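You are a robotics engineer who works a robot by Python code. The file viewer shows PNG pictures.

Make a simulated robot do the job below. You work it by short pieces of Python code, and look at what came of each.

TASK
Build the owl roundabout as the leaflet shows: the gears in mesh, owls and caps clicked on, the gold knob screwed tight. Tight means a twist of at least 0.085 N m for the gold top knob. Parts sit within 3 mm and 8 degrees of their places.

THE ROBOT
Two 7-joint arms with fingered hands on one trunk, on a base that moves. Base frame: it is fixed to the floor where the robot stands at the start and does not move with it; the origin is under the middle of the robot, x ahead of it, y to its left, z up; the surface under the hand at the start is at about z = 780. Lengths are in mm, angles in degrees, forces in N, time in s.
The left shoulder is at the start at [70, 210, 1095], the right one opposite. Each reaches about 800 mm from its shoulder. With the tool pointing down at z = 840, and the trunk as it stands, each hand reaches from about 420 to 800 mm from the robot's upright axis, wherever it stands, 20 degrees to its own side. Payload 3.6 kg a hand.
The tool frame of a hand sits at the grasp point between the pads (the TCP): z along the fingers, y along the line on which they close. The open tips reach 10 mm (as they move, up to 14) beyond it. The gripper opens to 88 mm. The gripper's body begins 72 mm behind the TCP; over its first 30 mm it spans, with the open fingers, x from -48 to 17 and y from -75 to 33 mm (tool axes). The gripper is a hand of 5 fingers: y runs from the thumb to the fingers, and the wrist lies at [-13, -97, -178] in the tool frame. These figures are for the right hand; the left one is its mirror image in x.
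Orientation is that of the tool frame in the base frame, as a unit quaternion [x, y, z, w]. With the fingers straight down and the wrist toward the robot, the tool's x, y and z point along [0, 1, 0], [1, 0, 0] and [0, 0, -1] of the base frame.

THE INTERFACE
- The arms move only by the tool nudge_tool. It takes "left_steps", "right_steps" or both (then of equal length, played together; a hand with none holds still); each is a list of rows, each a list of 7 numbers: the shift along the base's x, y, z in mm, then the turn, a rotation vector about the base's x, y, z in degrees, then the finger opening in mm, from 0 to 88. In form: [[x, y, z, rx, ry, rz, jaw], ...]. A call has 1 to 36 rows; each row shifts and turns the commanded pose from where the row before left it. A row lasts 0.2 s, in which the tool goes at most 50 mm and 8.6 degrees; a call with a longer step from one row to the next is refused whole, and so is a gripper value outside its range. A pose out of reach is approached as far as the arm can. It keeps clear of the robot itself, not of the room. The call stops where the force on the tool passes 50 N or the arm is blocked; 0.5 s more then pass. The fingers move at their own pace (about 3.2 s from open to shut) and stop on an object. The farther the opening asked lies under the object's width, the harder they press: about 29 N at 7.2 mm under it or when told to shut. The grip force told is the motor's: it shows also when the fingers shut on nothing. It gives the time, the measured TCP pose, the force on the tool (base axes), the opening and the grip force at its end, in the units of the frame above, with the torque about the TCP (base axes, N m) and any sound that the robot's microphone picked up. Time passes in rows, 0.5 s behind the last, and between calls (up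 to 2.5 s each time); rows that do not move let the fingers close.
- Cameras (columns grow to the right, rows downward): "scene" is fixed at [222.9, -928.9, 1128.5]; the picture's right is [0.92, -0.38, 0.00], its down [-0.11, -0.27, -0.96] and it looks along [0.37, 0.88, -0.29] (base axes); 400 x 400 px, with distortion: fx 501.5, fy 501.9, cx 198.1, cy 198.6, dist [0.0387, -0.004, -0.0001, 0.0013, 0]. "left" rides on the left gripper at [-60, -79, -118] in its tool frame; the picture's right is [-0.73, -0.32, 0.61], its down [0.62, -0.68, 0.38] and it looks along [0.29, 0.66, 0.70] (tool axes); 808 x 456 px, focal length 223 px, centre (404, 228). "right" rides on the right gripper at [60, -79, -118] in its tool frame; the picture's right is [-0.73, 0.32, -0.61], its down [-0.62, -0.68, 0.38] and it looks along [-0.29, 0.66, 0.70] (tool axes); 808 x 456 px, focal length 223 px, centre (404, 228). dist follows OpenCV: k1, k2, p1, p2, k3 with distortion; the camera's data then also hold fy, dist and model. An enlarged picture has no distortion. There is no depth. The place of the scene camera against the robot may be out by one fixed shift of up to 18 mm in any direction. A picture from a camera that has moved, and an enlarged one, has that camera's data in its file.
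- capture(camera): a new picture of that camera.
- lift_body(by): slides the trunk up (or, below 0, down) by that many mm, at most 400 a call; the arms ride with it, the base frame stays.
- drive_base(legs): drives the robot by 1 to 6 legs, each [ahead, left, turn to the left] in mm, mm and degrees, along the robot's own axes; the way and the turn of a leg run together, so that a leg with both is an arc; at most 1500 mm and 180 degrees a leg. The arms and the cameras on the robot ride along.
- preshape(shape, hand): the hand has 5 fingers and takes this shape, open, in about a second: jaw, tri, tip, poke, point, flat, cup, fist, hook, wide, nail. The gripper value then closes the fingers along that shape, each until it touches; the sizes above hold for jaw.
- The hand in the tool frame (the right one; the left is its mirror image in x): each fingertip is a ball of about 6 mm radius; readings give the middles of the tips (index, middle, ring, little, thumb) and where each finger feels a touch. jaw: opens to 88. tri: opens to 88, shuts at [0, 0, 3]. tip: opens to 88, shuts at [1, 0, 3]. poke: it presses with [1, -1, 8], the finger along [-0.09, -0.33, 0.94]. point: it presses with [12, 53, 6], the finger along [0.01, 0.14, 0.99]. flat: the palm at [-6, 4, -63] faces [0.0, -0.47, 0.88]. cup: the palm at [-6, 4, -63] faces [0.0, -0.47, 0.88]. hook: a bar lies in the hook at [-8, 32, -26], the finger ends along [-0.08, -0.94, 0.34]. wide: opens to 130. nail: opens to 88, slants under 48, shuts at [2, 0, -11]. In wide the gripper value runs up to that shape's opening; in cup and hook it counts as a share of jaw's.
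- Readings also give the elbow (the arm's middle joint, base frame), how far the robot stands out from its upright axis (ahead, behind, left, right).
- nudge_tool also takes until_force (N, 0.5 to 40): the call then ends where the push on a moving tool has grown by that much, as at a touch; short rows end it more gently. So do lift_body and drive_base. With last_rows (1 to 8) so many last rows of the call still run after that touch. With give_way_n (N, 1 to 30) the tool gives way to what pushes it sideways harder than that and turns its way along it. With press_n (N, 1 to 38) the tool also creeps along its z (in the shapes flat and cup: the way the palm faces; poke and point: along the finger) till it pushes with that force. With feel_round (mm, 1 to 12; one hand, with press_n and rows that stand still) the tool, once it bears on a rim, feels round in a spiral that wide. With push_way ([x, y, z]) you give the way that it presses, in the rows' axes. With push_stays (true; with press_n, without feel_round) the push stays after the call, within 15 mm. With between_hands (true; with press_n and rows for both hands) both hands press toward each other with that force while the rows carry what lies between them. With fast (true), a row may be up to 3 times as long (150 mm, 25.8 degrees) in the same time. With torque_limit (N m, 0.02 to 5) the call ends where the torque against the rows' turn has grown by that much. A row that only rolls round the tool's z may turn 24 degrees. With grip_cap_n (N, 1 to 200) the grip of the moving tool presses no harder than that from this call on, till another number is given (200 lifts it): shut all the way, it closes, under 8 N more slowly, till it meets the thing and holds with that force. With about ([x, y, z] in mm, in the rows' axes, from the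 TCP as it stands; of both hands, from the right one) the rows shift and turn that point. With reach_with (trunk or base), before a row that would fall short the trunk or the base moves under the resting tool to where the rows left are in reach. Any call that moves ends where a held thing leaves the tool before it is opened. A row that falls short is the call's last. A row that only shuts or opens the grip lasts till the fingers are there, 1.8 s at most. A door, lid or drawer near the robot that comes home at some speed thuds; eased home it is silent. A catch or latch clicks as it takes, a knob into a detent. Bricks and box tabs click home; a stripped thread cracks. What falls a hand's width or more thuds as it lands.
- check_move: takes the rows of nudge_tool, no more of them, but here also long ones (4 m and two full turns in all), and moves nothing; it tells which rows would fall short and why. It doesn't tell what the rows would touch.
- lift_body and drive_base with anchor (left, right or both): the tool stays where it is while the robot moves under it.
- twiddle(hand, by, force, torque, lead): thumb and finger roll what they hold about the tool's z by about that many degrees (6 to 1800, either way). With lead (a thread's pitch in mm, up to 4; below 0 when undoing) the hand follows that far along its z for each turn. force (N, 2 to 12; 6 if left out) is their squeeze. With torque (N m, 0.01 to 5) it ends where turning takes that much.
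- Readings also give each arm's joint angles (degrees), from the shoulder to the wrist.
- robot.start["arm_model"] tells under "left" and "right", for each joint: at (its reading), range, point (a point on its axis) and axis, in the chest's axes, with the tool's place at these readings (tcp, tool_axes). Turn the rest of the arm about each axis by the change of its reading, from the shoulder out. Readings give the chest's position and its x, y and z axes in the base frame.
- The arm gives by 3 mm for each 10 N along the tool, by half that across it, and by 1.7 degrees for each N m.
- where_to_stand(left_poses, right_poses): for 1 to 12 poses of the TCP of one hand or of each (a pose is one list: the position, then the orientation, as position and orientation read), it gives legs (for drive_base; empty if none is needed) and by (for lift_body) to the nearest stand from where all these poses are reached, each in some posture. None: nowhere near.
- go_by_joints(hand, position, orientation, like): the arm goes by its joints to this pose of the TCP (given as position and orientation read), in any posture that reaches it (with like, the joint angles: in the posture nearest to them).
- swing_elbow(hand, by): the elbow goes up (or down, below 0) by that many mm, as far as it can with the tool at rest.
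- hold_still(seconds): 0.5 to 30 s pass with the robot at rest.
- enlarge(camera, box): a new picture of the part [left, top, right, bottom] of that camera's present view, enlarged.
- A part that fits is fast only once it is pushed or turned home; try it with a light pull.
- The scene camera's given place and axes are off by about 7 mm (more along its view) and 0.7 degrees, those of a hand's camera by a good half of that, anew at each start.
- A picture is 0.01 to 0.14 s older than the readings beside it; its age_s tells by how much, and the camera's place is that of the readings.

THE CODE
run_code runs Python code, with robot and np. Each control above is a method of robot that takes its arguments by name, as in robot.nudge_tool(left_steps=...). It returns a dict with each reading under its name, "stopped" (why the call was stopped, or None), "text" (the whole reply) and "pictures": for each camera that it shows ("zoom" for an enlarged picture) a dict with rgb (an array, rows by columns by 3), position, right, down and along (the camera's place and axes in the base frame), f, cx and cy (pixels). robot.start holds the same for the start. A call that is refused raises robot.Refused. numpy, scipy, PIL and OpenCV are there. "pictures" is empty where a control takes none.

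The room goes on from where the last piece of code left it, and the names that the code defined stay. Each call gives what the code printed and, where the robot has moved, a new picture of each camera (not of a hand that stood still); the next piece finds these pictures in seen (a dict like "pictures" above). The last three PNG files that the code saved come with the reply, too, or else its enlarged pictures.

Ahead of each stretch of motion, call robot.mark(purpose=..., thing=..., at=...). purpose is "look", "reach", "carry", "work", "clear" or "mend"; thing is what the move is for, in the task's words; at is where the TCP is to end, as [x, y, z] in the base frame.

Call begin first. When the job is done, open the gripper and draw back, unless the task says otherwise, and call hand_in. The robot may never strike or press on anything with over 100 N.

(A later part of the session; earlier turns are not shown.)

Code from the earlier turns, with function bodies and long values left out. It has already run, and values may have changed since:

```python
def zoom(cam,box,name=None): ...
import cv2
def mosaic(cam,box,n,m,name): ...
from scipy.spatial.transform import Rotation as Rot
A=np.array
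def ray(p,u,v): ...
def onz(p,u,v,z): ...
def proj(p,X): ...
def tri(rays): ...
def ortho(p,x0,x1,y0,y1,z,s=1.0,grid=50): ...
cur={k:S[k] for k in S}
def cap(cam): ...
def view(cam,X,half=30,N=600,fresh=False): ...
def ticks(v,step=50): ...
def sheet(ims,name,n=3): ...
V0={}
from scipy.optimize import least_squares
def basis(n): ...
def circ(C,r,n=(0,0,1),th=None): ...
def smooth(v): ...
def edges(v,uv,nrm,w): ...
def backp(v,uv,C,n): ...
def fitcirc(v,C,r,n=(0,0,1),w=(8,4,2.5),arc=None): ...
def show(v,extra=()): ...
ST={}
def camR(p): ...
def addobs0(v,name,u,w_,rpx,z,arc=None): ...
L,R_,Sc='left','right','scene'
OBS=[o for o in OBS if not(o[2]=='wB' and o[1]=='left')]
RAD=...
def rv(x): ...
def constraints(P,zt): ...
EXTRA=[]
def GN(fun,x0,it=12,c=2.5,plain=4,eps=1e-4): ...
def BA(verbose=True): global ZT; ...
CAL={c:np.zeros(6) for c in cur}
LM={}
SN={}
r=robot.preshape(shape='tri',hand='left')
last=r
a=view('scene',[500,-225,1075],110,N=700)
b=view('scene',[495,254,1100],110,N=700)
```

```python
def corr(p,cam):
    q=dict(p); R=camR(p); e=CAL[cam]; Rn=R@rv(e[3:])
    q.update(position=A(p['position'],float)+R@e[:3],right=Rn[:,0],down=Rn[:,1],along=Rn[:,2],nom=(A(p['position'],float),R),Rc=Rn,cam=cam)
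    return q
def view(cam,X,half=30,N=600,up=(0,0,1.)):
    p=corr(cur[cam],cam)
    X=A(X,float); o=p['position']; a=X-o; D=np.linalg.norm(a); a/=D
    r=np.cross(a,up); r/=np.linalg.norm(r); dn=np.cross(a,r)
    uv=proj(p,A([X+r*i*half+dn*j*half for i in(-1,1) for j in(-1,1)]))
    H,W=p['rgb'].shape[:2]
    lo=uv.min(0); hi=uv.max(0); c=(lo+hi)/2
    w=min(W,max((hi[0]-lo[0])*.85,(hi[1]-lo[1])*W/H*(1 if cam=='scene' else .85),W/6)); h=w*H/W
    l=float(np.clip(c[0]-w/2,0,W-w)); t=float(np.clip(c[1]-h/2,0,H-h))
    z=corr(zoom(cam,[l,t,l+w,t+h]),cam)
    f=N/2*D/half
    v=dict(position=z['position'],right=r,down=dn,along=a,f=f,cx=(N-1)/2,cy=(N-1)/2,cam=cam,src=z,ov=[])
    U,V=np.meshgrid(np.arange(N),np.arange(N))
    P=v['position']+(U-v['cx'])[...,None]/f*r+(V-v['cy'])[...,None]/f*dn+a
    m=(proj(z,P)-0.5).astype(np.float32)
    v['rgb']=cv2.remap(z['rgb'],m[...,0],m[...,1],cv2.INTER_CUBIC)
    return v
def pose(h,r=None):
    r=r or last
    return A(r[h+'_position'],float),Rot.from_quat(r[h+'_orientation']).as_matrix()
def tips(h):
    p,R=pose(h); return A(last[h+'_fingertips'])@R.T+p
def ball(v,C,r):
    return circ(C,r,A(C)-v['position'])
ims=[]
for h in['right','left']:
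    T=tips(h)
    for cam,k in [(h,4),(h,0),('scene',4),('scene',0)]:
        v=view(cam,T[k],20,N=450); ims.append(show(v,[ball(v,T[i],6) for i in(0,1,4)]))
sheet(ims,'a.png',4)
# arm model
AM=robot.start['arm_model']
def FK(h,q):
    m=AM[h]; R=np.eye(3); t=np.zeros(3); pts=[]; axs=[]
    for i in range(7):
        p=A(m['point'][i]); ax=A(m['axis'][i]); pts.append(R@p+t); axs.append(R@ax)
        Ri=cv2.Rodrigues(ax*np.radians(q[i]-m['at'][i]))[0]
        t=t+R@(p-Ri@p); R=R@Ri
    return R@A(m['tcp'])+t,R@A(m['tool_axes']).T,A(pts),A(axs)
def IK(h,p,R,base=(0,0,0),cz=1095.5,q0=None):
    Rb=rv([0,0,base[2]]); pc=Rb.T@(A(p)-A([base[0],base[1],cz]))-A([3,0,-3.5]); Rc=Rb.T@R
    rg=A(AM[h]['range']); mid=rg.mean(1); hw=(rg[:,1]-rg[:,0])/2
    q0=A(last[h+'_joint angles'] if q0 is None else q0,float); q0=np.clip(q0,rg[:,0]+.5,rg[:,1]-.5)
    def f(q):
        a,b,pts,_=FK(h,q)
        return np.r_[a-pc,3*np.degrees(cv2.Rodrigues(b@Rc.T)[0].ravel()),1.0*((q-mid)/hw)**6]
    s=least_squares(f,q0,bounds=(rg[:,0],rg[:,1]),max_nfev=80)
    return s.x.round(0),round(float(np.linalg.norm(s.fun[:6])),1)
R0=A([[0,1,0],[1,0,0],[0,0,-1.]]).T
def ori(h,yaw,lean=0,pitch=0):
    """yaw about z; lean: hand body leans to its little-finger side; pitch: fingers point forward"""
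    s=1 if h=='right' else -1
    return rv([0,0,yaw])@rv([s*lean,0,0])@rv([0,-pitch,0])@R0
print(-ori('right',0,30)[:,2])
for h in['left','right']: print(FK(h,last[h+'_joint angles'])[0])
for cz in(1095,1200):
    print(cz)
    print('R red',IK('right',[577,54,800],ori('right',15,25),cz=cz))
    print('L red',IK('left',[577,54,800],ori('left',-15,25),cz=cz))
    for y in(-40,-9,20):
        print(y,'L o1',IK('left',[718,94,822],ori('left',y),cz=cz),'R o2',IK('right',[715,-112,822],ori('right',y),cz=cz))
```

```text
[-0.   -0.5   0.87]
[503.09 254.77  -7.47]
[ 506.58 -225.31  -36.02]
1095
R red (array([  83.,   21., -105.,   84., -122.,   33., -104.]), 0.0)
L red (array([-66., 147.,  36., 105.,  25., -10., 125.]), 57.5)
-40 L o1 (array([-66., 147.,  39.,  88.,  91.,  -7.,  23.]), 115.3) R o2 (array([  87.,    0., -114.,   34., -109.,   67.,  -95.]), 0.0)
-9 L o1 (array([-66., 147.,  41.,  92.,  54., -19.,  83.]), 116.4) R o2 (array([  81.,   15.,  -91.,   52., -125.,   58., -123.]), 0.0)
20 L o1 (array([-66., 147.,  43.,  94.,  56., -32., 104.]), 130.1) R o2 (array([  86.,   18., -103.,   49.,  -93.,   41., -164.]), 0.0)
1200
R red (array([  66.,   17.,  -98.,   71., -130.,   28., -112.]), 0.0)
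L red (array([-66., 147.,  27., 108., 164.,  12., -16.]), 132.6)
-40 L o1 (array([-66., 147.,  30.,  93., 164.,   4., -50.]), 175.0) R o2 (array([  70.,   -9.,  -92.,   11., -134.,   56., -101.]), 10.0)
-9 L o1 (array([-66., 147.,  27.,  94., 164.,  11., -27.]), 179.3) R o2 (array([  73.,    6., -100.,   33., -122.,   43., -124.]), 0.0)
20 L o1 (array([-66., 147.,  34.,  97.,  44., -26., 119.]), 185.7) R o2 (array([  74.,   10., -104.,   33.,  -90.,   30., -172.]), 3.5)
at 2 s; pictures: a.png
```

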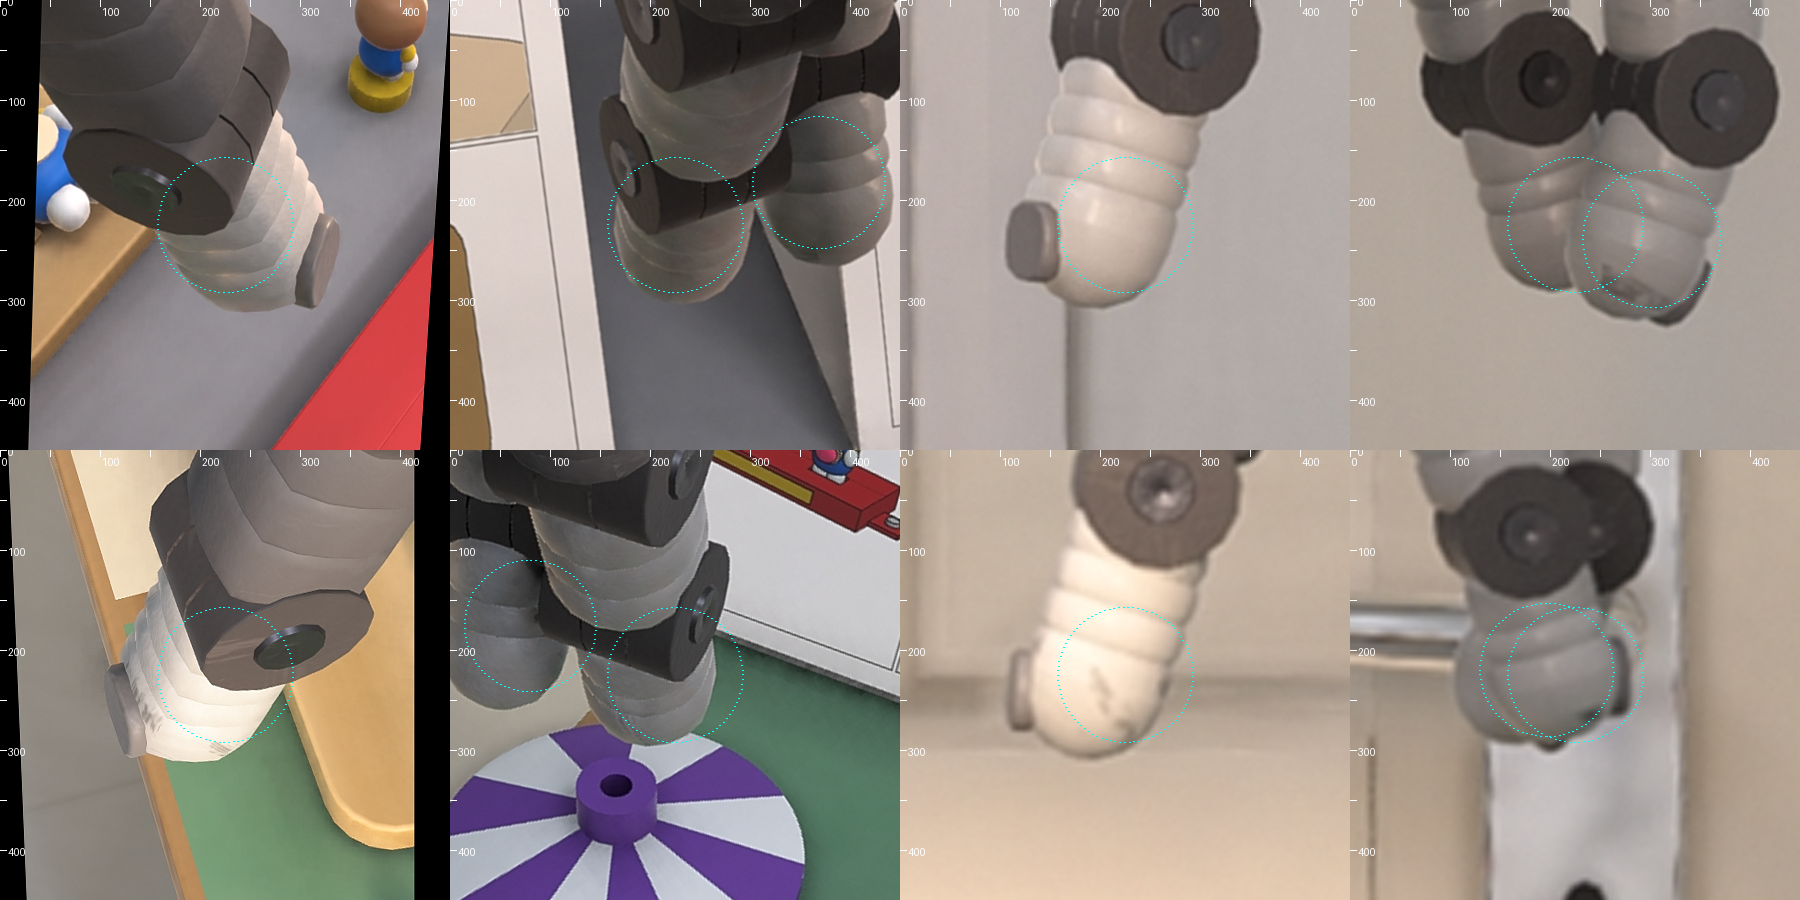

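```python
STN={'left':0,'right':0,'scene':0}
def newst(cam):
    cap(cam)
    if cam!='scene':
        STN[cam]=max(k[0] for k in ST if k[1]==cam)+1; ST[STN[cam],cam]=(A(cur[cam]['position'],float),camR(cur[cam]))
def addobs(v,name,C,r=None):
    d=A(C)-v['position']; D=np.linalg.norm(d); c=v['cam']
    OBS.append((STN[c],c,name,v['src']['Rc'].T@d/D,r/D if r else None))
ANCH={}
tn={4:A([-0.4,-49.85,0.5]),0:A([7.3,49.2,2.1]),1:A([-7.1,49.9,2.2])}
px={('right','right',4):(4,247,243),('right','right',0):(0,232,232),('right','right',1):(0,374,196),
    ('right','scene',4):(4,208,238),('right','scene',0):(0,210,222),('right','scene',1):(0,287,248),
    ('left','left',4):(4,183,243),('left','left',0):(0,198,226),('left','left',1):(0,50,191),
    ('left','scene',4):(4,202,240),('left','scene',1):(0,174,225)}
for (h,cam,i),(k,u,w) in px.items():
    T=tips(h); v=view(cam,T[k],20,N=450); o,d=ray(v,u,w); n=f'tip{h}{i}'
    p,R=pose(h); ANCH[n]=p+R@(tn[i]*[1 if h=='right' else -1,1,1]+[0,0,0.5]); LM[n]=ANCH[n].copy()
    addobs(v,n,o+d*100)
EXTRA[:]=[lambda cal,P,zt:np.concatenate([(P[n]-ANCH[n])/0.8 for n in ANCH])]
BA()
QN=[80,20,-95,70,-115,45,-120]
QL=[80,20,95,70,115,45,120]
for q in([80,20,-95,70,-115,45,-120],[80,20,95,70,115,45,120],[80,20,-95,70,100,-45,49],[80,20,-95,70,-100,45,-120]):
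    print(IK('left',[718,94,822],ori('left',-30),q0=q))
```

```text
res (0, 'scene', 'tipleft4') [-4.44  0.2  -0.88]
chi2 95.4 n 59 zt 779.13 0.56
left [-1.54 -3.75  1.4   0.05  0.07  0.06] +- [0.6  0.54 0.65 0.1  0.11 0.09]
right [-0.62  1.29  2.92  0.2  -0.05  0.2 ] +- [0.57 0.53 0.58 0.1  0.1  0.09]
scene [ 2.34 -8.83 -2.88  0.56 -0.14  0.85] +- [1.4  0.71 1.38 0.03 0.08 0.06]
blutop [836.18 689.26 799.07] [1.74 3.06 0.6 ]
c1bot [785.49 123.8  779.21] [0.73 0.6  0.59]
c2bot [ 564.65 -537.85  779.15] [0.87 0.86 0.58]
cantop [791.72 355.79 808.76] [0.93 0.79 0.64]
knobbot [521.31 230.33 779.1 ] [0.62 0.51 0.56]
knobrim [521.35 230.32 791.77] [0.62 0.49 0.57]
o1bot [719.63  92.6  779.16] [0.66 0.53 0.59]
o2bot [ 716.43 -112.57  779.1 ] [0.65 0.52 0.61]
o3bot [ 515.55 -434.05  779.12] [0.77 0.74 0.61]
o4bot [780.43 618.48 779.11] [1.48 2.6  0.62]
reddisc [578.32  52.9  787.27] [0.52 0.43 0.56]
redtop [578.32  52.89 807.18] [0.51 0.43 0.51]
s1 [603.25  32.88 793.1 ] [0.52 0.44 0.51]
s2 [558.27  27.97 793.11] [0.51 0.43 0.51]
s3 [553.38  72.85 793.1 ] [0.52 0.43 0.51]
s4 [598.4   77.76 793.09] [0.54 0.44 0.51]
slvbot [ 487.17 -495.5   779.06] [0.81 0.8  0.58]
slvtop [ 487.19 -495.5   829.14] [0.81 0.79 0.53]
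tA [621.92 384.96 828.72] [0.79 0.7  0.56]
tB [588.73 362.77 828.71] [0.75 0.65 0.56]
tP [615.32 451.46 920.01] [0.88 1.07 0.55]
tipleft0 [ 556.73  247.1  1082.14] [0.66 0.48 0.65]
tipleft1 [ 557.03  261.82 1081.25] [0.53 0.46 0.41]
tipleft4 [ 456.08  253.96 1082.22] [0.53 0.47 0.43]
tipright0 [ 561.41 -218.72 1054.15] [0.46 0.43 0.39]
tipright1 [ 562.21 -232.87 1053.26] [0.47 0.43 0.39]
tipright4 [ 461.81 -225.92 1054.55] [0.46 0.45 0.4 ]
wA [621.89 384.95 798.5 ] [0.8  0.7  0.58]
wB [588.72 362.78 798.51] [0.75 0.66 0.58]
wP [615.32 451.46 798.5 ] [0.88 1.07 0.58]
yeltop [ 636.81 -101.22  799.09] [0.54 0.46 0.56]
(array([  86.,   17., -104.,   50.,  -90.,   38., -172.]), 11.3)
(array([ 94., -21., 132.,  41.,  90.,  44., 118.]), 0.0)
(array([ 80.,  14., -89.,  41.,  87., -45.,  -4.]), 0.0)
(array([  86.,   17., -104.,   50.,  -90.,   38., -172.]), 11.3)
at 2 s; pictures: 105_zoom.png, 106_zoom.png, 107_zoom.png
```

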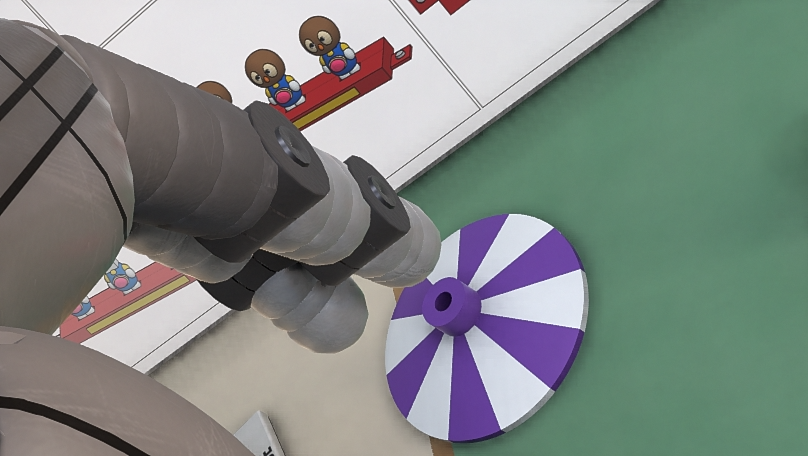

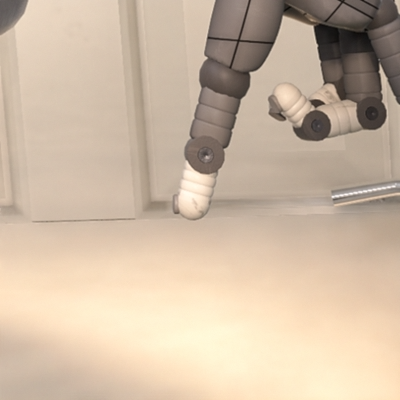

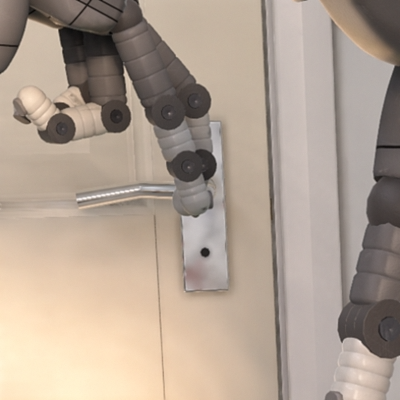

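```python
from scipy.spatial.transform import Slerp
from scipy.ndimage import gaussian_filter1d
JAW={'left':88,'right':88}
def rvec(R): return np.degrees(Rot.from_matrix(R).as_rotvec())
def dense(h,wps,vmax,wmax):
    p,R=pose(h); P=[p]+[A(w[0],float) for w in wps]; Rs=[R]
    for w in wps: Rs.append(w[1] if len(w)>1 and w[1] is not None else Rs[-1])
    sp=[w[3] if len(w)>3 else vmax for w in wps]
    T=np.cumsum([0]+[max(np.linalg.norm(P[i+1]-P[i])/sp[i],np.linalg.norm(rvec(Rs[i+1]@Rs[i].T))/wmax,1e-3) for i in range(len(wps))])
    return A(P),Rs,T
def mkrows(h,wps,vmax=36,wmax=6.5,n=None):
    P,Rs,T=dense(h,wps,vmax,wmax)
    if n is None: n=int(np.ceil(T[-1]+ (2 if T[-1]>1.5 else 0.3)))
    w=np.ones(n)
    if n>=4: w[0]=w[-1]=.35; w[1]=w[-2]=.75
    t=np.r_[0,np.cumsum(w)]/w.sum()*T[-1]; t[-1]=T[-1]
    X=np.stack([np.interp(t,T,P[:,k]) for k in range(3)],1)
    if len(wps)>1 and n>3:
        Y=np.stack([(np.interp(t-.6,T,P[:,k])+np.interp(t+.6,T,P[:,k]))/2 for k in range(3)],1)
        m=(t>.6)&(t<T[-1]-.6); X[m]=(X[m]+Y[m])/2
    Q=Slerp(T,Rot.from_matrix(Rs))(t).as_matrix()
    js=[];j=JAW[h]
    for w_ in wps:
        j=w_[2] if len(w_)>2 and w_[2] is not None else j; js.append(j)
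    return [[*map(float,X[i+1]-X[i]),*map(float,rvec(Q[i+1]@Q[i].T)),float(js[min(np.searchsorted(T,t[i+1]-1e-6)-1,len(js)-1)])] for i in range(n)]
def rep(r,hs=('left','right')):
    if r.get('stopped'): print('STOPPED:',r['stopped'])
    skip=('clock','left_','right_','trunk','robot x','stands','chest','at ')
    for l in r['text'].split('\n'):
        if not l.startswith(skip) or 'touch' in l or 'mean' in l: print(l)
    for h in hs:
        print(h,r[h+'_position'],'rot',rvec(pose(h,r)[1]@R0.T),'F',r[h+'_force'],'T',r[h+'_wrist_torque'],'gap',r[h+'_finger_gap'],'grip',r[h+'_grip_force'])
        print('   q',r[h+'_joint angles'],'tips',[r[h+'_fingertips'][i] for i in(0,1,4)])
    print('t',r['clock'],'base',r['robot x, y, heading'],'chest',r['chest position'])
def plan(left=None,right=None,vmax=36,wmax=6.5):
    W={h:w for h,w in(('left',left),('right',right)) if w}
    n=max(len(mkrows(h,w,vmax,wmax)) for h,w in W.items())
    return {h+'_steps':mkrows(h,w,vmax,wmax,n) for h,w in W.items()}
def nudge(**kw):
    global last
    last=robot.nudge_tool(**kw); hs=[h for h in JAW if h+'_steps' in kw]
    for h in hs: JAW[h]=kw[h+'_steps'][-1][6]
    rep(last,hs); return last
def move(left=None,right=None,vmax=36,wmax=6.5,**kw):
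    return nudge(**plan(left,right,vmax,wmax),**kw)
def check(left=None,right=None):
    print(robot.check_move(**plan(left,right))['text'])
check(left=[([578,70,860],ori('left',-5,25),40),([578,53,802],None)],right=[([716,-112,870],ori('right',-5),36),([716,-112,820],None)])
QL=[80,20,-95,70,87,-45,20]; QR=[80,20,-95,70,-110,45,-120]
for W in[(120,530,-9),(100,450,0),(100,400,-9)]:
    print(W)
    for az,h,ps in[(-45,'right',27),(-135,'right',-27),(45,'left',-27),(135,'left',27)]:
        p=LM['wP']+rv([0,0,W[2]+az])@[32,0,50]
        print('  ',az,h,IK(h,p,ori(h,W[2]+ps),W,q0=QL if h=='left' else QR))
    print('   o1',IK('right',[720,93,820],ori('right',-45),W,q0=QR),'o4',IK('left',[780,618,820],ori('left',-30),W,q0=QL),IK('left',[780,618,820],ori('left',25),W,q0=QL))
```

```text
left hand would fall short: row 10, 11, 12 (row 10: joint 1, 2 at its end (1 is at the shoulder); short by 35.0 mm and 1.0 degrees; another posture of the arm reaches the last pose; with reach_with the robot looks for a place from which the rows are in reach)
left fingertips at the last pose, as now bent (base frame): [[626.0, 42.0, 805.0], [628.0, 54.0, 798.0], [574.0, 91.0, 833.0], [575.0, 102.0, 833.0], [528.0, 58.0, 803.0]]
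right fingertips at the last pose, as now bent (base frame): [[763.0, -109.0, 819.0], [763.0, -123.0, 818.0], [706.0, -132.0, 867.0], [704.0, -142.0, 873.0], [664.0, -107.0, 820.0]]
(120, 530, -9)
   -45 right (array([  94.,   31., -107.,  107., -125.,   54., -115.]), 0.0)
   -135 right (array([ 118.,    3., -132.,  110., -106.,   68.,  -45.]), 0.0)
   45 left (array([  92.,   31., -104.,  107.,   54.,  -56.,   63.]), 0.0)
   135 left (array([ 118.,    3., -132.,  110.,   74.,  -68.,  135.]), 0.0)
   o1 (array([  91.,   42., -111.,   71., -121.,   60.,  -99.]), 0.0) o4 (array([  86.,   42., -102.,   81.,   72.,  -41.,   28.]), 0.0) (array([  97.,   27., -120.,   81.,   61.,  -66.,  100.]), 0.0)
(100, 450, 0)
   -45 right (array([  95.,   29., -108.,  104., -124.,   52., -117.]), 0.0)
   -135 right (array([ 117.,    3., -131.,  107., -106.,   68.,  -48.]), 0.0)
   45 left (array([  90.,   31., -103.,  104.,   55.,  -55.,   60.]), 0.0)
   135 left (array([ 117.,    4., -131.,  107.,   74.,  -68.,  132.]), 0.0)
   o1 (array([  96.,   47., -117.,   82., -123.,   65.,  -86.]), 0.0) o4 (array([ 79.,  32., -89.,  63.,  83., -45.,   1.]), 0.0) (array([  90.,   23., -110.,   67.,   59.,  -62.,   84.]), 0.0)
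(100, 400, -9)
   -45 right (array([  92.,    8., -105.,   91., -124.,   58., -110.]), 0.0)
   -135 right (array([ 113.,  -17., -125.,   86.,  -95.,   73.,  -51.]), 0.0)
   45 left (array([  90.,   54., -102.,  113.,   60.,  -49.,   44.]), 0.0)
   135 left (array([ 117.,   31., -134.,  123.,   58.,  -71.,  127.]), 0.0)
   o1 (array([  96.,   26., -119.,   73., -117.,   65.,  -84.]), 0.0) o4 (array([ 84.,  53., -99.,  73.,  91., -39.,  -1.]), 0.0) (array([  91.,   46., -109.,   81.,   55.,  -63.,   84.]), 0.0)
at 2 s; pictures: scene
```

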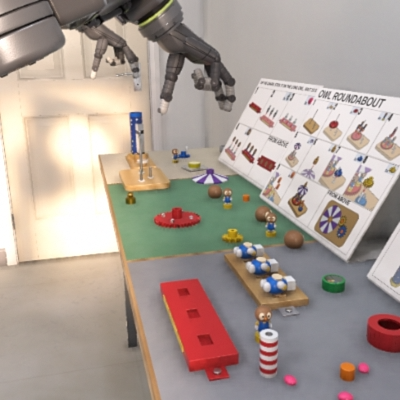

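```python
def quat(R): return [float(x) for x in Rot.from_matrix(R).as_quat()]
Rg=ori('left',0,25)
q,e=IK('left',[578,66,880],Rg,q0=QL); print(q,e)
robot.mark(purpose='reach',thing='red gear',at=[578,54,802])
last=robot.go_by_joints(hand='left',position=[578,66,880],orientation=quat(Rg),like=[float(x) for x in q])
rep(last)
def look(cam,names,N=400):
    out=[]
    for n in names:
        r=RAD.get(n,44.25 if n=='reddisc' else None)
        uv=proj(corr(cur[cam],cam),LM[n]); H,W=cur[cam]['rgb'].shape[:2]
        if not(5<uv[0]<W-5 and 5<uv[1]<H-5): print(n,'out'); continue
        v=view(cam,LM[n],r*1.3+5,N=N); k=N/2/(r*1.3+5)
        try: C,rr,q=fitcirc(v,LM[n],r,w=(1.5*k+2,6,2.5),arc=(-85,85) if n.endswith('bot') else None)
        except Exception as ex: print(n,'fail'); continue
        print(n,'d',C-LM[n],'r',round(rr,2),'q',round(q,2)); v['fit']=(n,C,rr,q,r); out.append(v)
    return out
def accept(vs,qmin=.6):
    for v in vs:
        n,C,rr,q,r=v['fit']
        if q>=qmin and abs(rr-r)<0.25: addobs(v,n,C,rr)
        else: print('skip',n)
newst('left')
vs=look('left',['redtop','reddisc','yeltop','o1bot','o2bot','c1bot','cantop','knobrim','slvtop','o3bot','wA','wB','wP'])
sheet([show(v) for v in vs],'a.png',4)
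```

```text
[ 82.  42. -90. 103.  55. -51.  81.] 0.0
left [577.4, 66.5, 879.7] rot [-25.16   0.16  -0.16] F [-0.6, 0.2, -0.2] T [0.02, 0.06, 0.01] gap 86.1 grip 0.1
   q [79.6, 42.1, -87.0, 103.4, 54.1, -52.0, 79.6] tips [[-7.7, 48.2, 1.8], [7.2, 49.7, 2.0], [0.4, -49.9, 0.4]]
right [511.7, -226.2, 1056.5] rot [0. 0. 0.] F [0.2, 0.2, -0.5] T [0.01, -0.01, -0.01] gap 86.5 grip 0.1
   q [113.8, 59.8, -91.9, 115.1, -101.8, 80.8, -123.7] tips [[7.2, 49.6, 2.4], [-7.1, 50.2, 2.3], [-0.4, -49.8, 0.5]]
t 5.7 base [-1.0, 0.8, -0.2] chest [3.6, -0.6, 1095.8]
redtop d [-2.06 -1.48  0.  ] r 11.09 q 0.96
reddisc d [-2.18 -1.52  0.  ] r 44.67 q 0.64
yeltop d [-1.14 -1.29  0.  ] r 8.95 q 0.08
o1bot d [-2.76 -0.86  0.  ] r 8.35 q 0.39
o2bot d [-2.27 -2.97  0.  ] r 10.04 q 0.74
c1bot d [-2.88 15.07  0.  ] r 23.21 q 0.06
cantop d [ 54.74 -68.44   0.  ] r 23.78 q 0.0
knobrim out
slvtop out
o3bot out
wA d [-4.86 -0.7   0.  ] r 8.8 q 0.04
wB d [0. 0. 0.] r 9.0 q 0.0
wP d [ 8.1  -7.36  0.  ] r 9.92 q 0.03
at 6 s; pictures: scene, left, a.png
```

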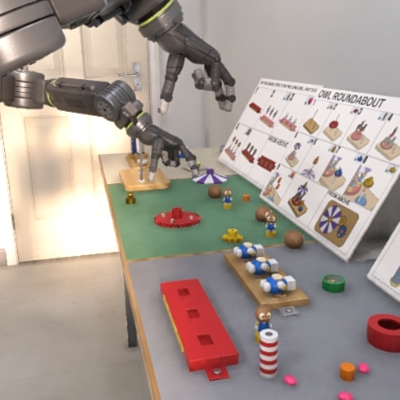

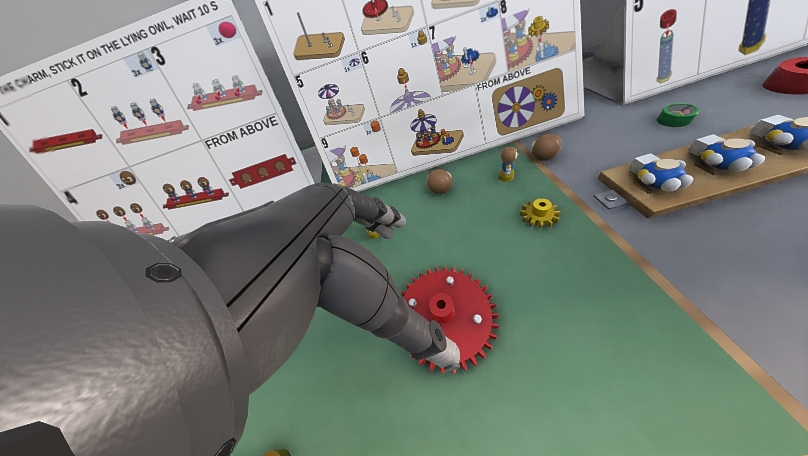

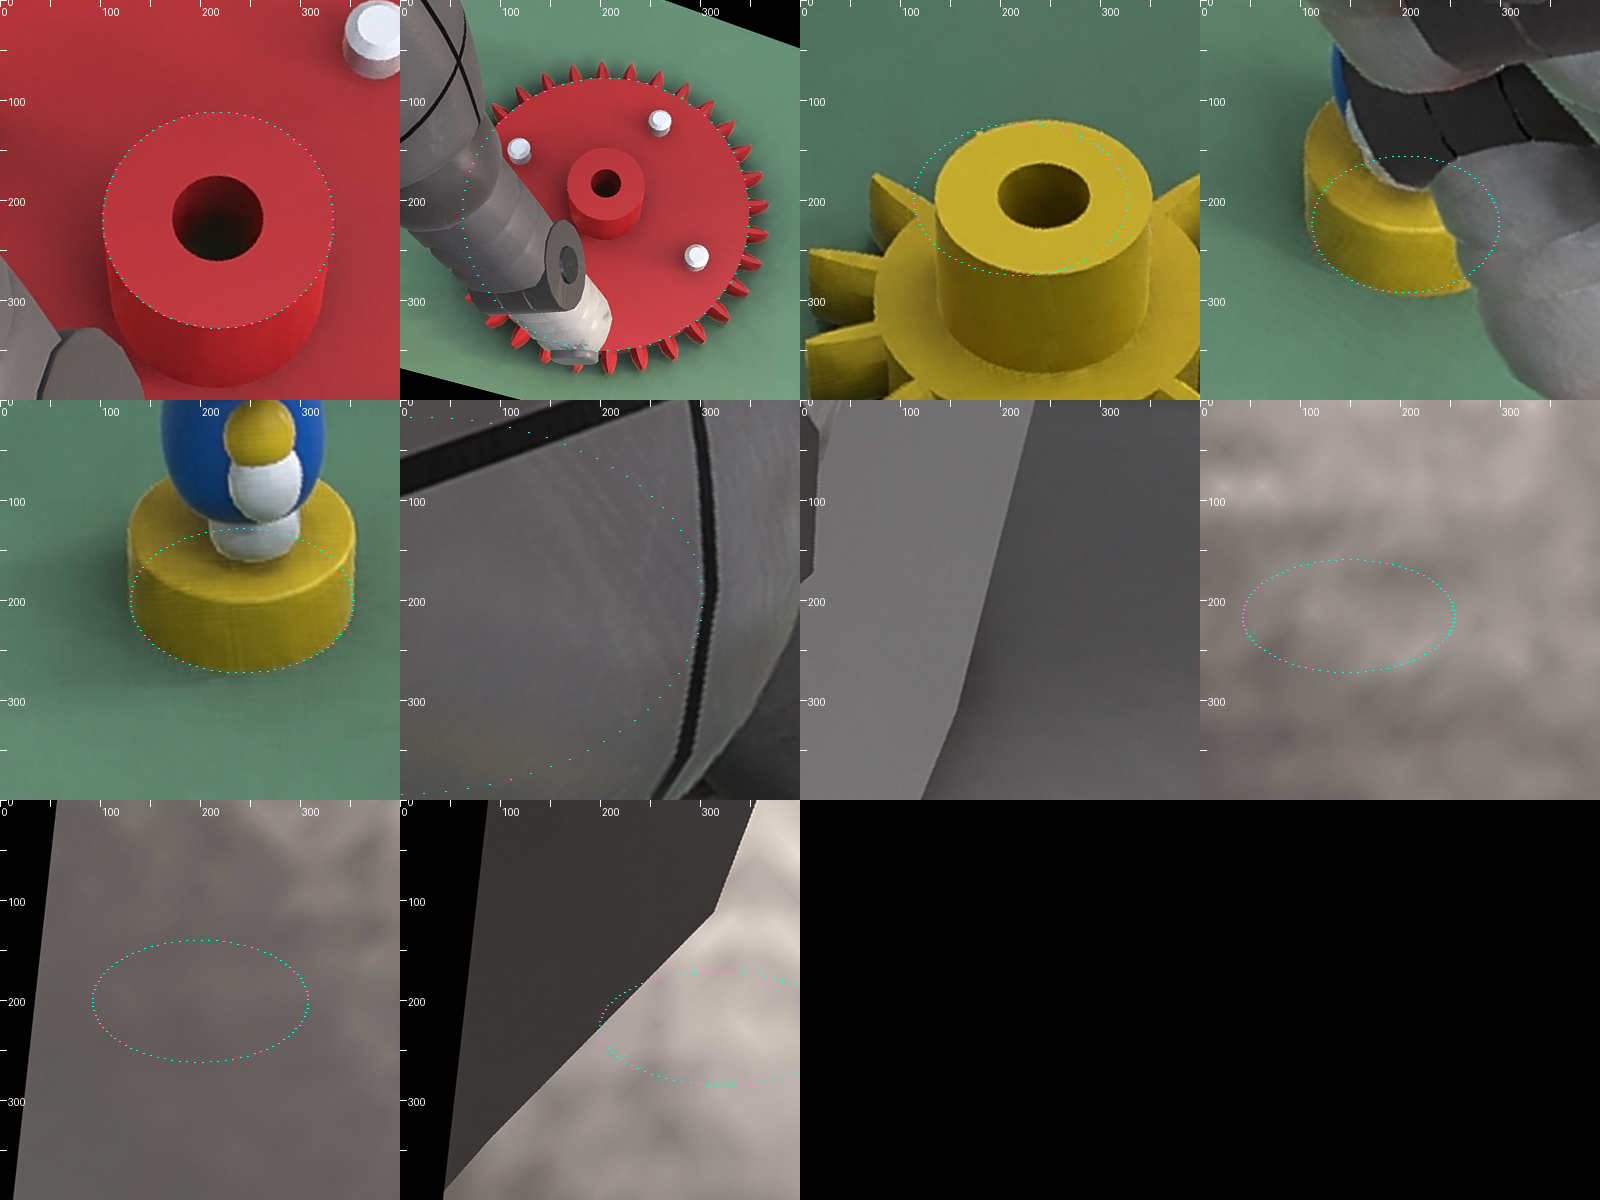

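```python
def coarse(v,C,r,n=(0,0,1),rng=4,arc=None):
    a,b,n=basis(n); C=A(C,float); tc=v['position']-C; t0=np.arctan2(tc@b,tc@a)
    th=t0+np.radians(np.linspace(*(arc or(-180,174)),60))
    uv=proj(v,circ(C,r,n,th)); t=proj(v,circ(C,r,n,th+1e-3))-uv; t/=np.linalg.norm(t,axis=1)[:,None]; nr=np.stack([t[:,1],-t[:,0]],1)
    k=v['f']/np.linalg.norm(tc); g=np.arange(-rng*k,rng*k,2.); O=np.stack(np.meshgrid(g,g),-1).reshape(-1,1,2)
    im=smooth(v); N=im.shape[0]
    def sm(P):
        P=np.clip(P.round().astype(int),0,N-1); return im[P[...,1],P[...,0]]
    sc=np.minimum(np.linalg.norm(sm(uv+O+2.5*nr)-sm(uv+O-2.5*nr),axis=-1),30).mean(1)
    return backp(v,(proj(v,C)+O[sc.argmax(),0])[None],C,n)[0]
RAD['reddisc']=44.4
def look(cam,names,N=400,rng=4):
    out=[]
    for n in names:
        r=RAD[n]; pc=corr(cur[cam],cam)
        uv=proj(pc,LM[n]); H,W=cur[cam]['rgb'].shape[:2]
        if not(5<uv[0]<W-5 and 5<uv[1]<H-5) or (LM[n]-pc['position'])@pc['along']<0: print(n,'out'); continue
        v=view(cam,LM[n],r*1.3+5,N=N); arc=(-85,85) if n.endswith('bot') else None
        try: C,rr,q=fitcirc(v,coarse(v,LM[n],r,arc=arc,rng=rng),r,w=(5,3,2.5),arc=arc)
        except Exception as ex: print(n,'fail'); continue
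        print(n,'d',C-LM[n],'r',round(rr,2),'q',round(q,2)); v['fit']=(n,C,rr,q,r); out.append(v)
    return out
vs=look('left',['redtop','reddisc','yeltop','o2bot']); accept(vs)
v=vs[1]
for n,(u,w) in dict(s1=(261,119),s2=(297,254),s4=(119,147)).items(): addobs(v,n,onz(v,u,w,793))
# anchors tied to the station
for n in list(ANCH):
    h=n[3:-1]; p,R=ST[0,h]; ANCH[n]=((0,h),R.T@(ANCH[n]-p))
import inspect
def anch(cal,P,zt,sn):
    r=[]
    for n,(k,t) in ANCH.items():
        if n in P:
            p,R=ST[k]; e=sn[k]; r.append((P[n]-(p+R@(e[:3]+t+np.cross(np.radians(e[3:]),t))))/0.6)
    return np.concatenate(r)
SNS=A([1,1,1,.15,.15,.15])
def BA(verbose=True):
    global ZT
    names=sorted({o[2] for o in OBS}); sts=sorted({(o[0],o[1]) for o in OBS if o[1]!='scene'})
    cams=['left','right','scene']; keys=sorted({(o[0],o[1]) for o in OBS})
    x0=np.concatenate([CAL[c] for c in cams]+[SN.get(s,np.zeros(6)) for s in sts]+[LM[n] for n in names]+[[779.]])
    ik=A([keys.index((o[0],o[1])) for o in OBS]); il=A([names.index(o[2]) for o in OBS]); dd=A([o[3] for o in OBS])
    ks=A([0.00012 if o[1]=='scene' else 0.0002 for o in OBS]); hr=A([bool(o[4]) and o[2] in RAD for o in OBS])
    ar=A([o[4] or 0 for o in OBS]); rr=A([RAD.get(o[2],0) for o in OBS])
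    p0=A([ST[k][0] for k in keys]); R0=A([ST[k][1] for k in keys]); n0=18+6*len(sts)
    def unp(x):
        return {c:x[6*i:6*i+6] for i,c in enumerate(cams)},{s:x[18+6*i:24+6*i] for i,s in enumerate(sts)},dict(zip(names,x[n0:-1].reshape(-1,3))),x[-1]
    def fun(x):
        cal,sn,P,zt=unp(x)
        e=A([cal[k[1]]+sn.get(k,0) for k in keys]); p=p0+np.einsum('nij,nj->ni',R0,e[:,:3]); R=R0@rv(e[:,3:])
        q=np.einsum('nji,nj->ni',R[ik],x[n0:-1].reshape(-1,3)[il]-p[ik]); D=np.linalg.norm(q,axis=1)
        r=[((q-dd*D[:,None])/(0.06+D*ks)[:,None]).ravel(),((ar*D-rr)/0.1)[hr]]
        for c in cams: r.append(cal[c]/(A([3,3,3,.3,.3,.3]) if c!='scene' else A([11,11,12,.6,.6,.6])))
        r.append((x[18:n0].reshape(-1,6)/SNS).ravel())
        r.append(constraints(P,zt)); r.append(anch(cal,P,zt,sn))
        for f in EXTRA: r.append(f(cal,P,zt))
        return np.concatenate(r)
    x,r,Cv=GN(fun,x0,it=6,plain=1)
    cal,sn,P,ZT=unp(x); CAL.update(cal); SN.update(sn); LM.update(P)
    sd=unp(np.sqrt(np.diag(Cv)))
    for o,e in zip(OBS,r[:3*len(OBS)].reshape(-1,3)):
        if np.linalg.norm(e)>3: print('  res',o[:3],e)
    print('chi2',round(r@r,1),'n',len(OBS),'zt',round(ZT,2),round(sd[3],2))
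    for c in cams: print(c,cal[c],'+-',sd[0][c])
    for s in sts: print(' st',s,ST[s][1]@sn[s][:3],ST[s][1]@sn[s][3:])
    for n in (names if verbose is True else verbose or []): print(n,P[n],sd[2][n])
EXTRA[:]=[]
BA(['redtop','o2bot','wP'])
cap('scene')
T=tips('left'); tv=[view('scene',T[k],20,N=450) for k in(4,0)]
sheet([show(v,[ball(v,T[i],6) for i in(0,1,4)]) for v in tv]+[show(v) for v in vs],'a.png',3)
```

```text
redtop d [-2.06 -1.48  0.  ] r 11.1 q 0.97
reddisc d [-2.21 -1.44  0.  ] r 44.71 q 0.62
yeltop d [-2.49 -2.73  0.  ] r 9.09 q 0.98
o2bot d [-2.18 -3.01  0.  ] r 10.11 q 0.97
skip reddisc
  res (0, 'scene', 'tipleft4') [-4.07  0.14 -0.82]
chi2 113.4 n 65 zt 779.46 0.75
left [-1.57 -3.86  1.69  0.07  0.09  0.07] +- [0.53 0.5  0.56 0.13 0.14 0.14]
right [-0.63  1.12  2.95  0.16 -0.09  0.17] +- [0.53 0.52 0.5  0.14 0.14 0.15]
scene [ 1.06 -8.97 -3.21  0.56 -0.09  0.89] +- [2.4  0.92 1.42 0.04 0.13 0.07]
 st (0, 'left') [-0.33 -0.07  0.3 ] [-0.03  0.04 -0.06]
 st (0, 'right') [-0.78 -0.57  0.16] [ 0.03 -0.05 -0.06]
 st (1, 'left') [ 1.29  0.66 -0.84] [ 0.08 -0.08  0.17]
redtop [577.72  52.38 807.48] [0.76 0.73 0.73]
o2bot [ 715.51 -113.25  779.48] [0.89 0.87 0.79]
wP [615.07 450.57 798.87] [1.29 1.2  0.77]
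at 6 s; pictures: a.png
```

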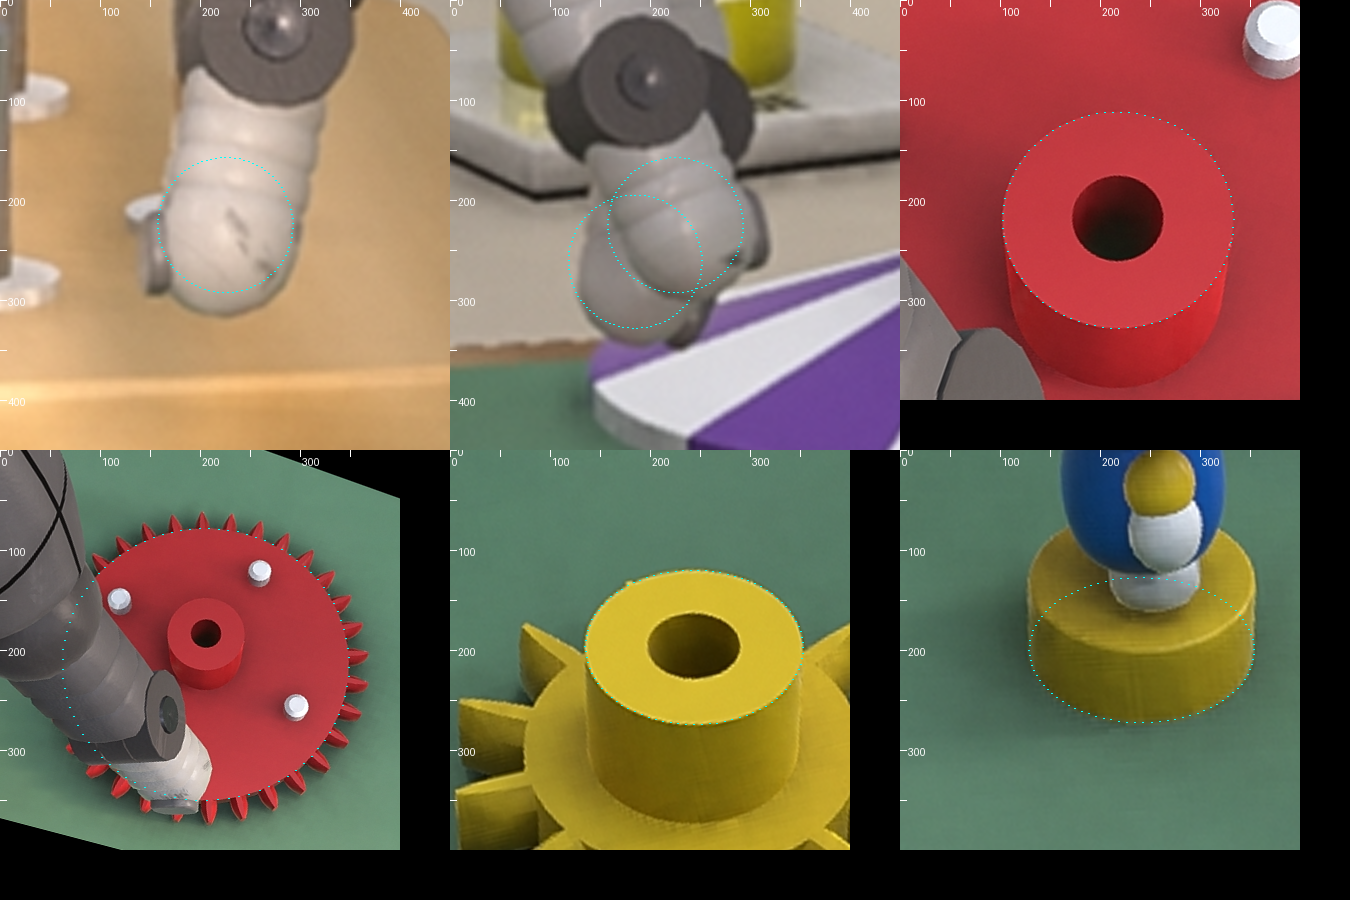

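```python
gp=A([576.3,51.5,800.0])-Rg@[0,0.7,3]
robot.mark(purpose='reach',thing='red gear and first owl',at=gp.round(1).tolist())
Ro=ori('right',-4)
move(left=[(gp+[0,2,30],Rg,36),(gp,Rg)],right=[([700,-120,900],Ro,36),([715.5,-113,850],Ro)])
newst('left'); newst('right'); cap('scene')
vl=look('left',['redtop','reddisc','yeltop','o2bot']); vr=look('right',['o2bot','yeltop','o1bot','c1bot','c2bot'])
sheet([show(v) for v in vl+vr],'a.png',5)
sheet([view('scene',[577,52,820],60),view('left',[577,52,800],40),view('right',[715.5,-113,810],45)],'b.png')
```

```text
left joints allow a turn about the tool's z of: [30.0, -110.0]
right joints allow a turn about the tool's z of: [40.0, -20.0]
left [575.8, 52.2, 802.1] rot [-24.75   0.08   0.25] F [0.0, -0.8, 0.0] T [0.02, -0.03, -0.01] gap 34.2 grip 0.1
   q [70.8, 38.2, -88.7, 98.9, 42.6, -47.7, 84.4] tips [[-7.2, 24.0, 4.5], [6.7, 23.7, 3.1], [-0.1, -23.8, 3.1]]
right [713.8, -111.7, 851.6] rot [ 0.08 -0.08 -3.97] F [0.1, -0.1, -0.7] T [-0.04, 0.0, 0.01] gap 35.8 grip 0.0
   q [92.1, 16.7, -108.8, 56.9, -109.6, 51.1, -123.0] tips [[7.7, 24.5, 3.2], [-7.0, 23.7, 3.5], [0.5, -24.7, 1.7]]
t 9.2 base [-1.0, 0.8, -0.2] chest [3.8, 0.2, 1094.6]
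redtop d [ 0.6  -1.37  0.  ] r 11.05 q 0.96
reddisc d [ 0.47 -1.45  0.  ] r 44.51 q 0.55
yeltop d [ 0.7  -2.23  0.  ] r 9.08 q 0.97
o2bot d [ 0.89 -2.31  0.  ] r 10.1 q 0.99
o2bot d [1.12 0.55 0.  ] r 10.03 q 1.0
yeltop d [1.43 0.17 0.  ] r 8.98 q 0.97
o1bot d [0.61 0.07 0.  ] r 10.0 q 1.0
c1bot d [0.22 0.22 0.  ] r 7.99 q 1.0
c2bot out
at 9 s; pictures: scene, right, left, a.png, b.png
```

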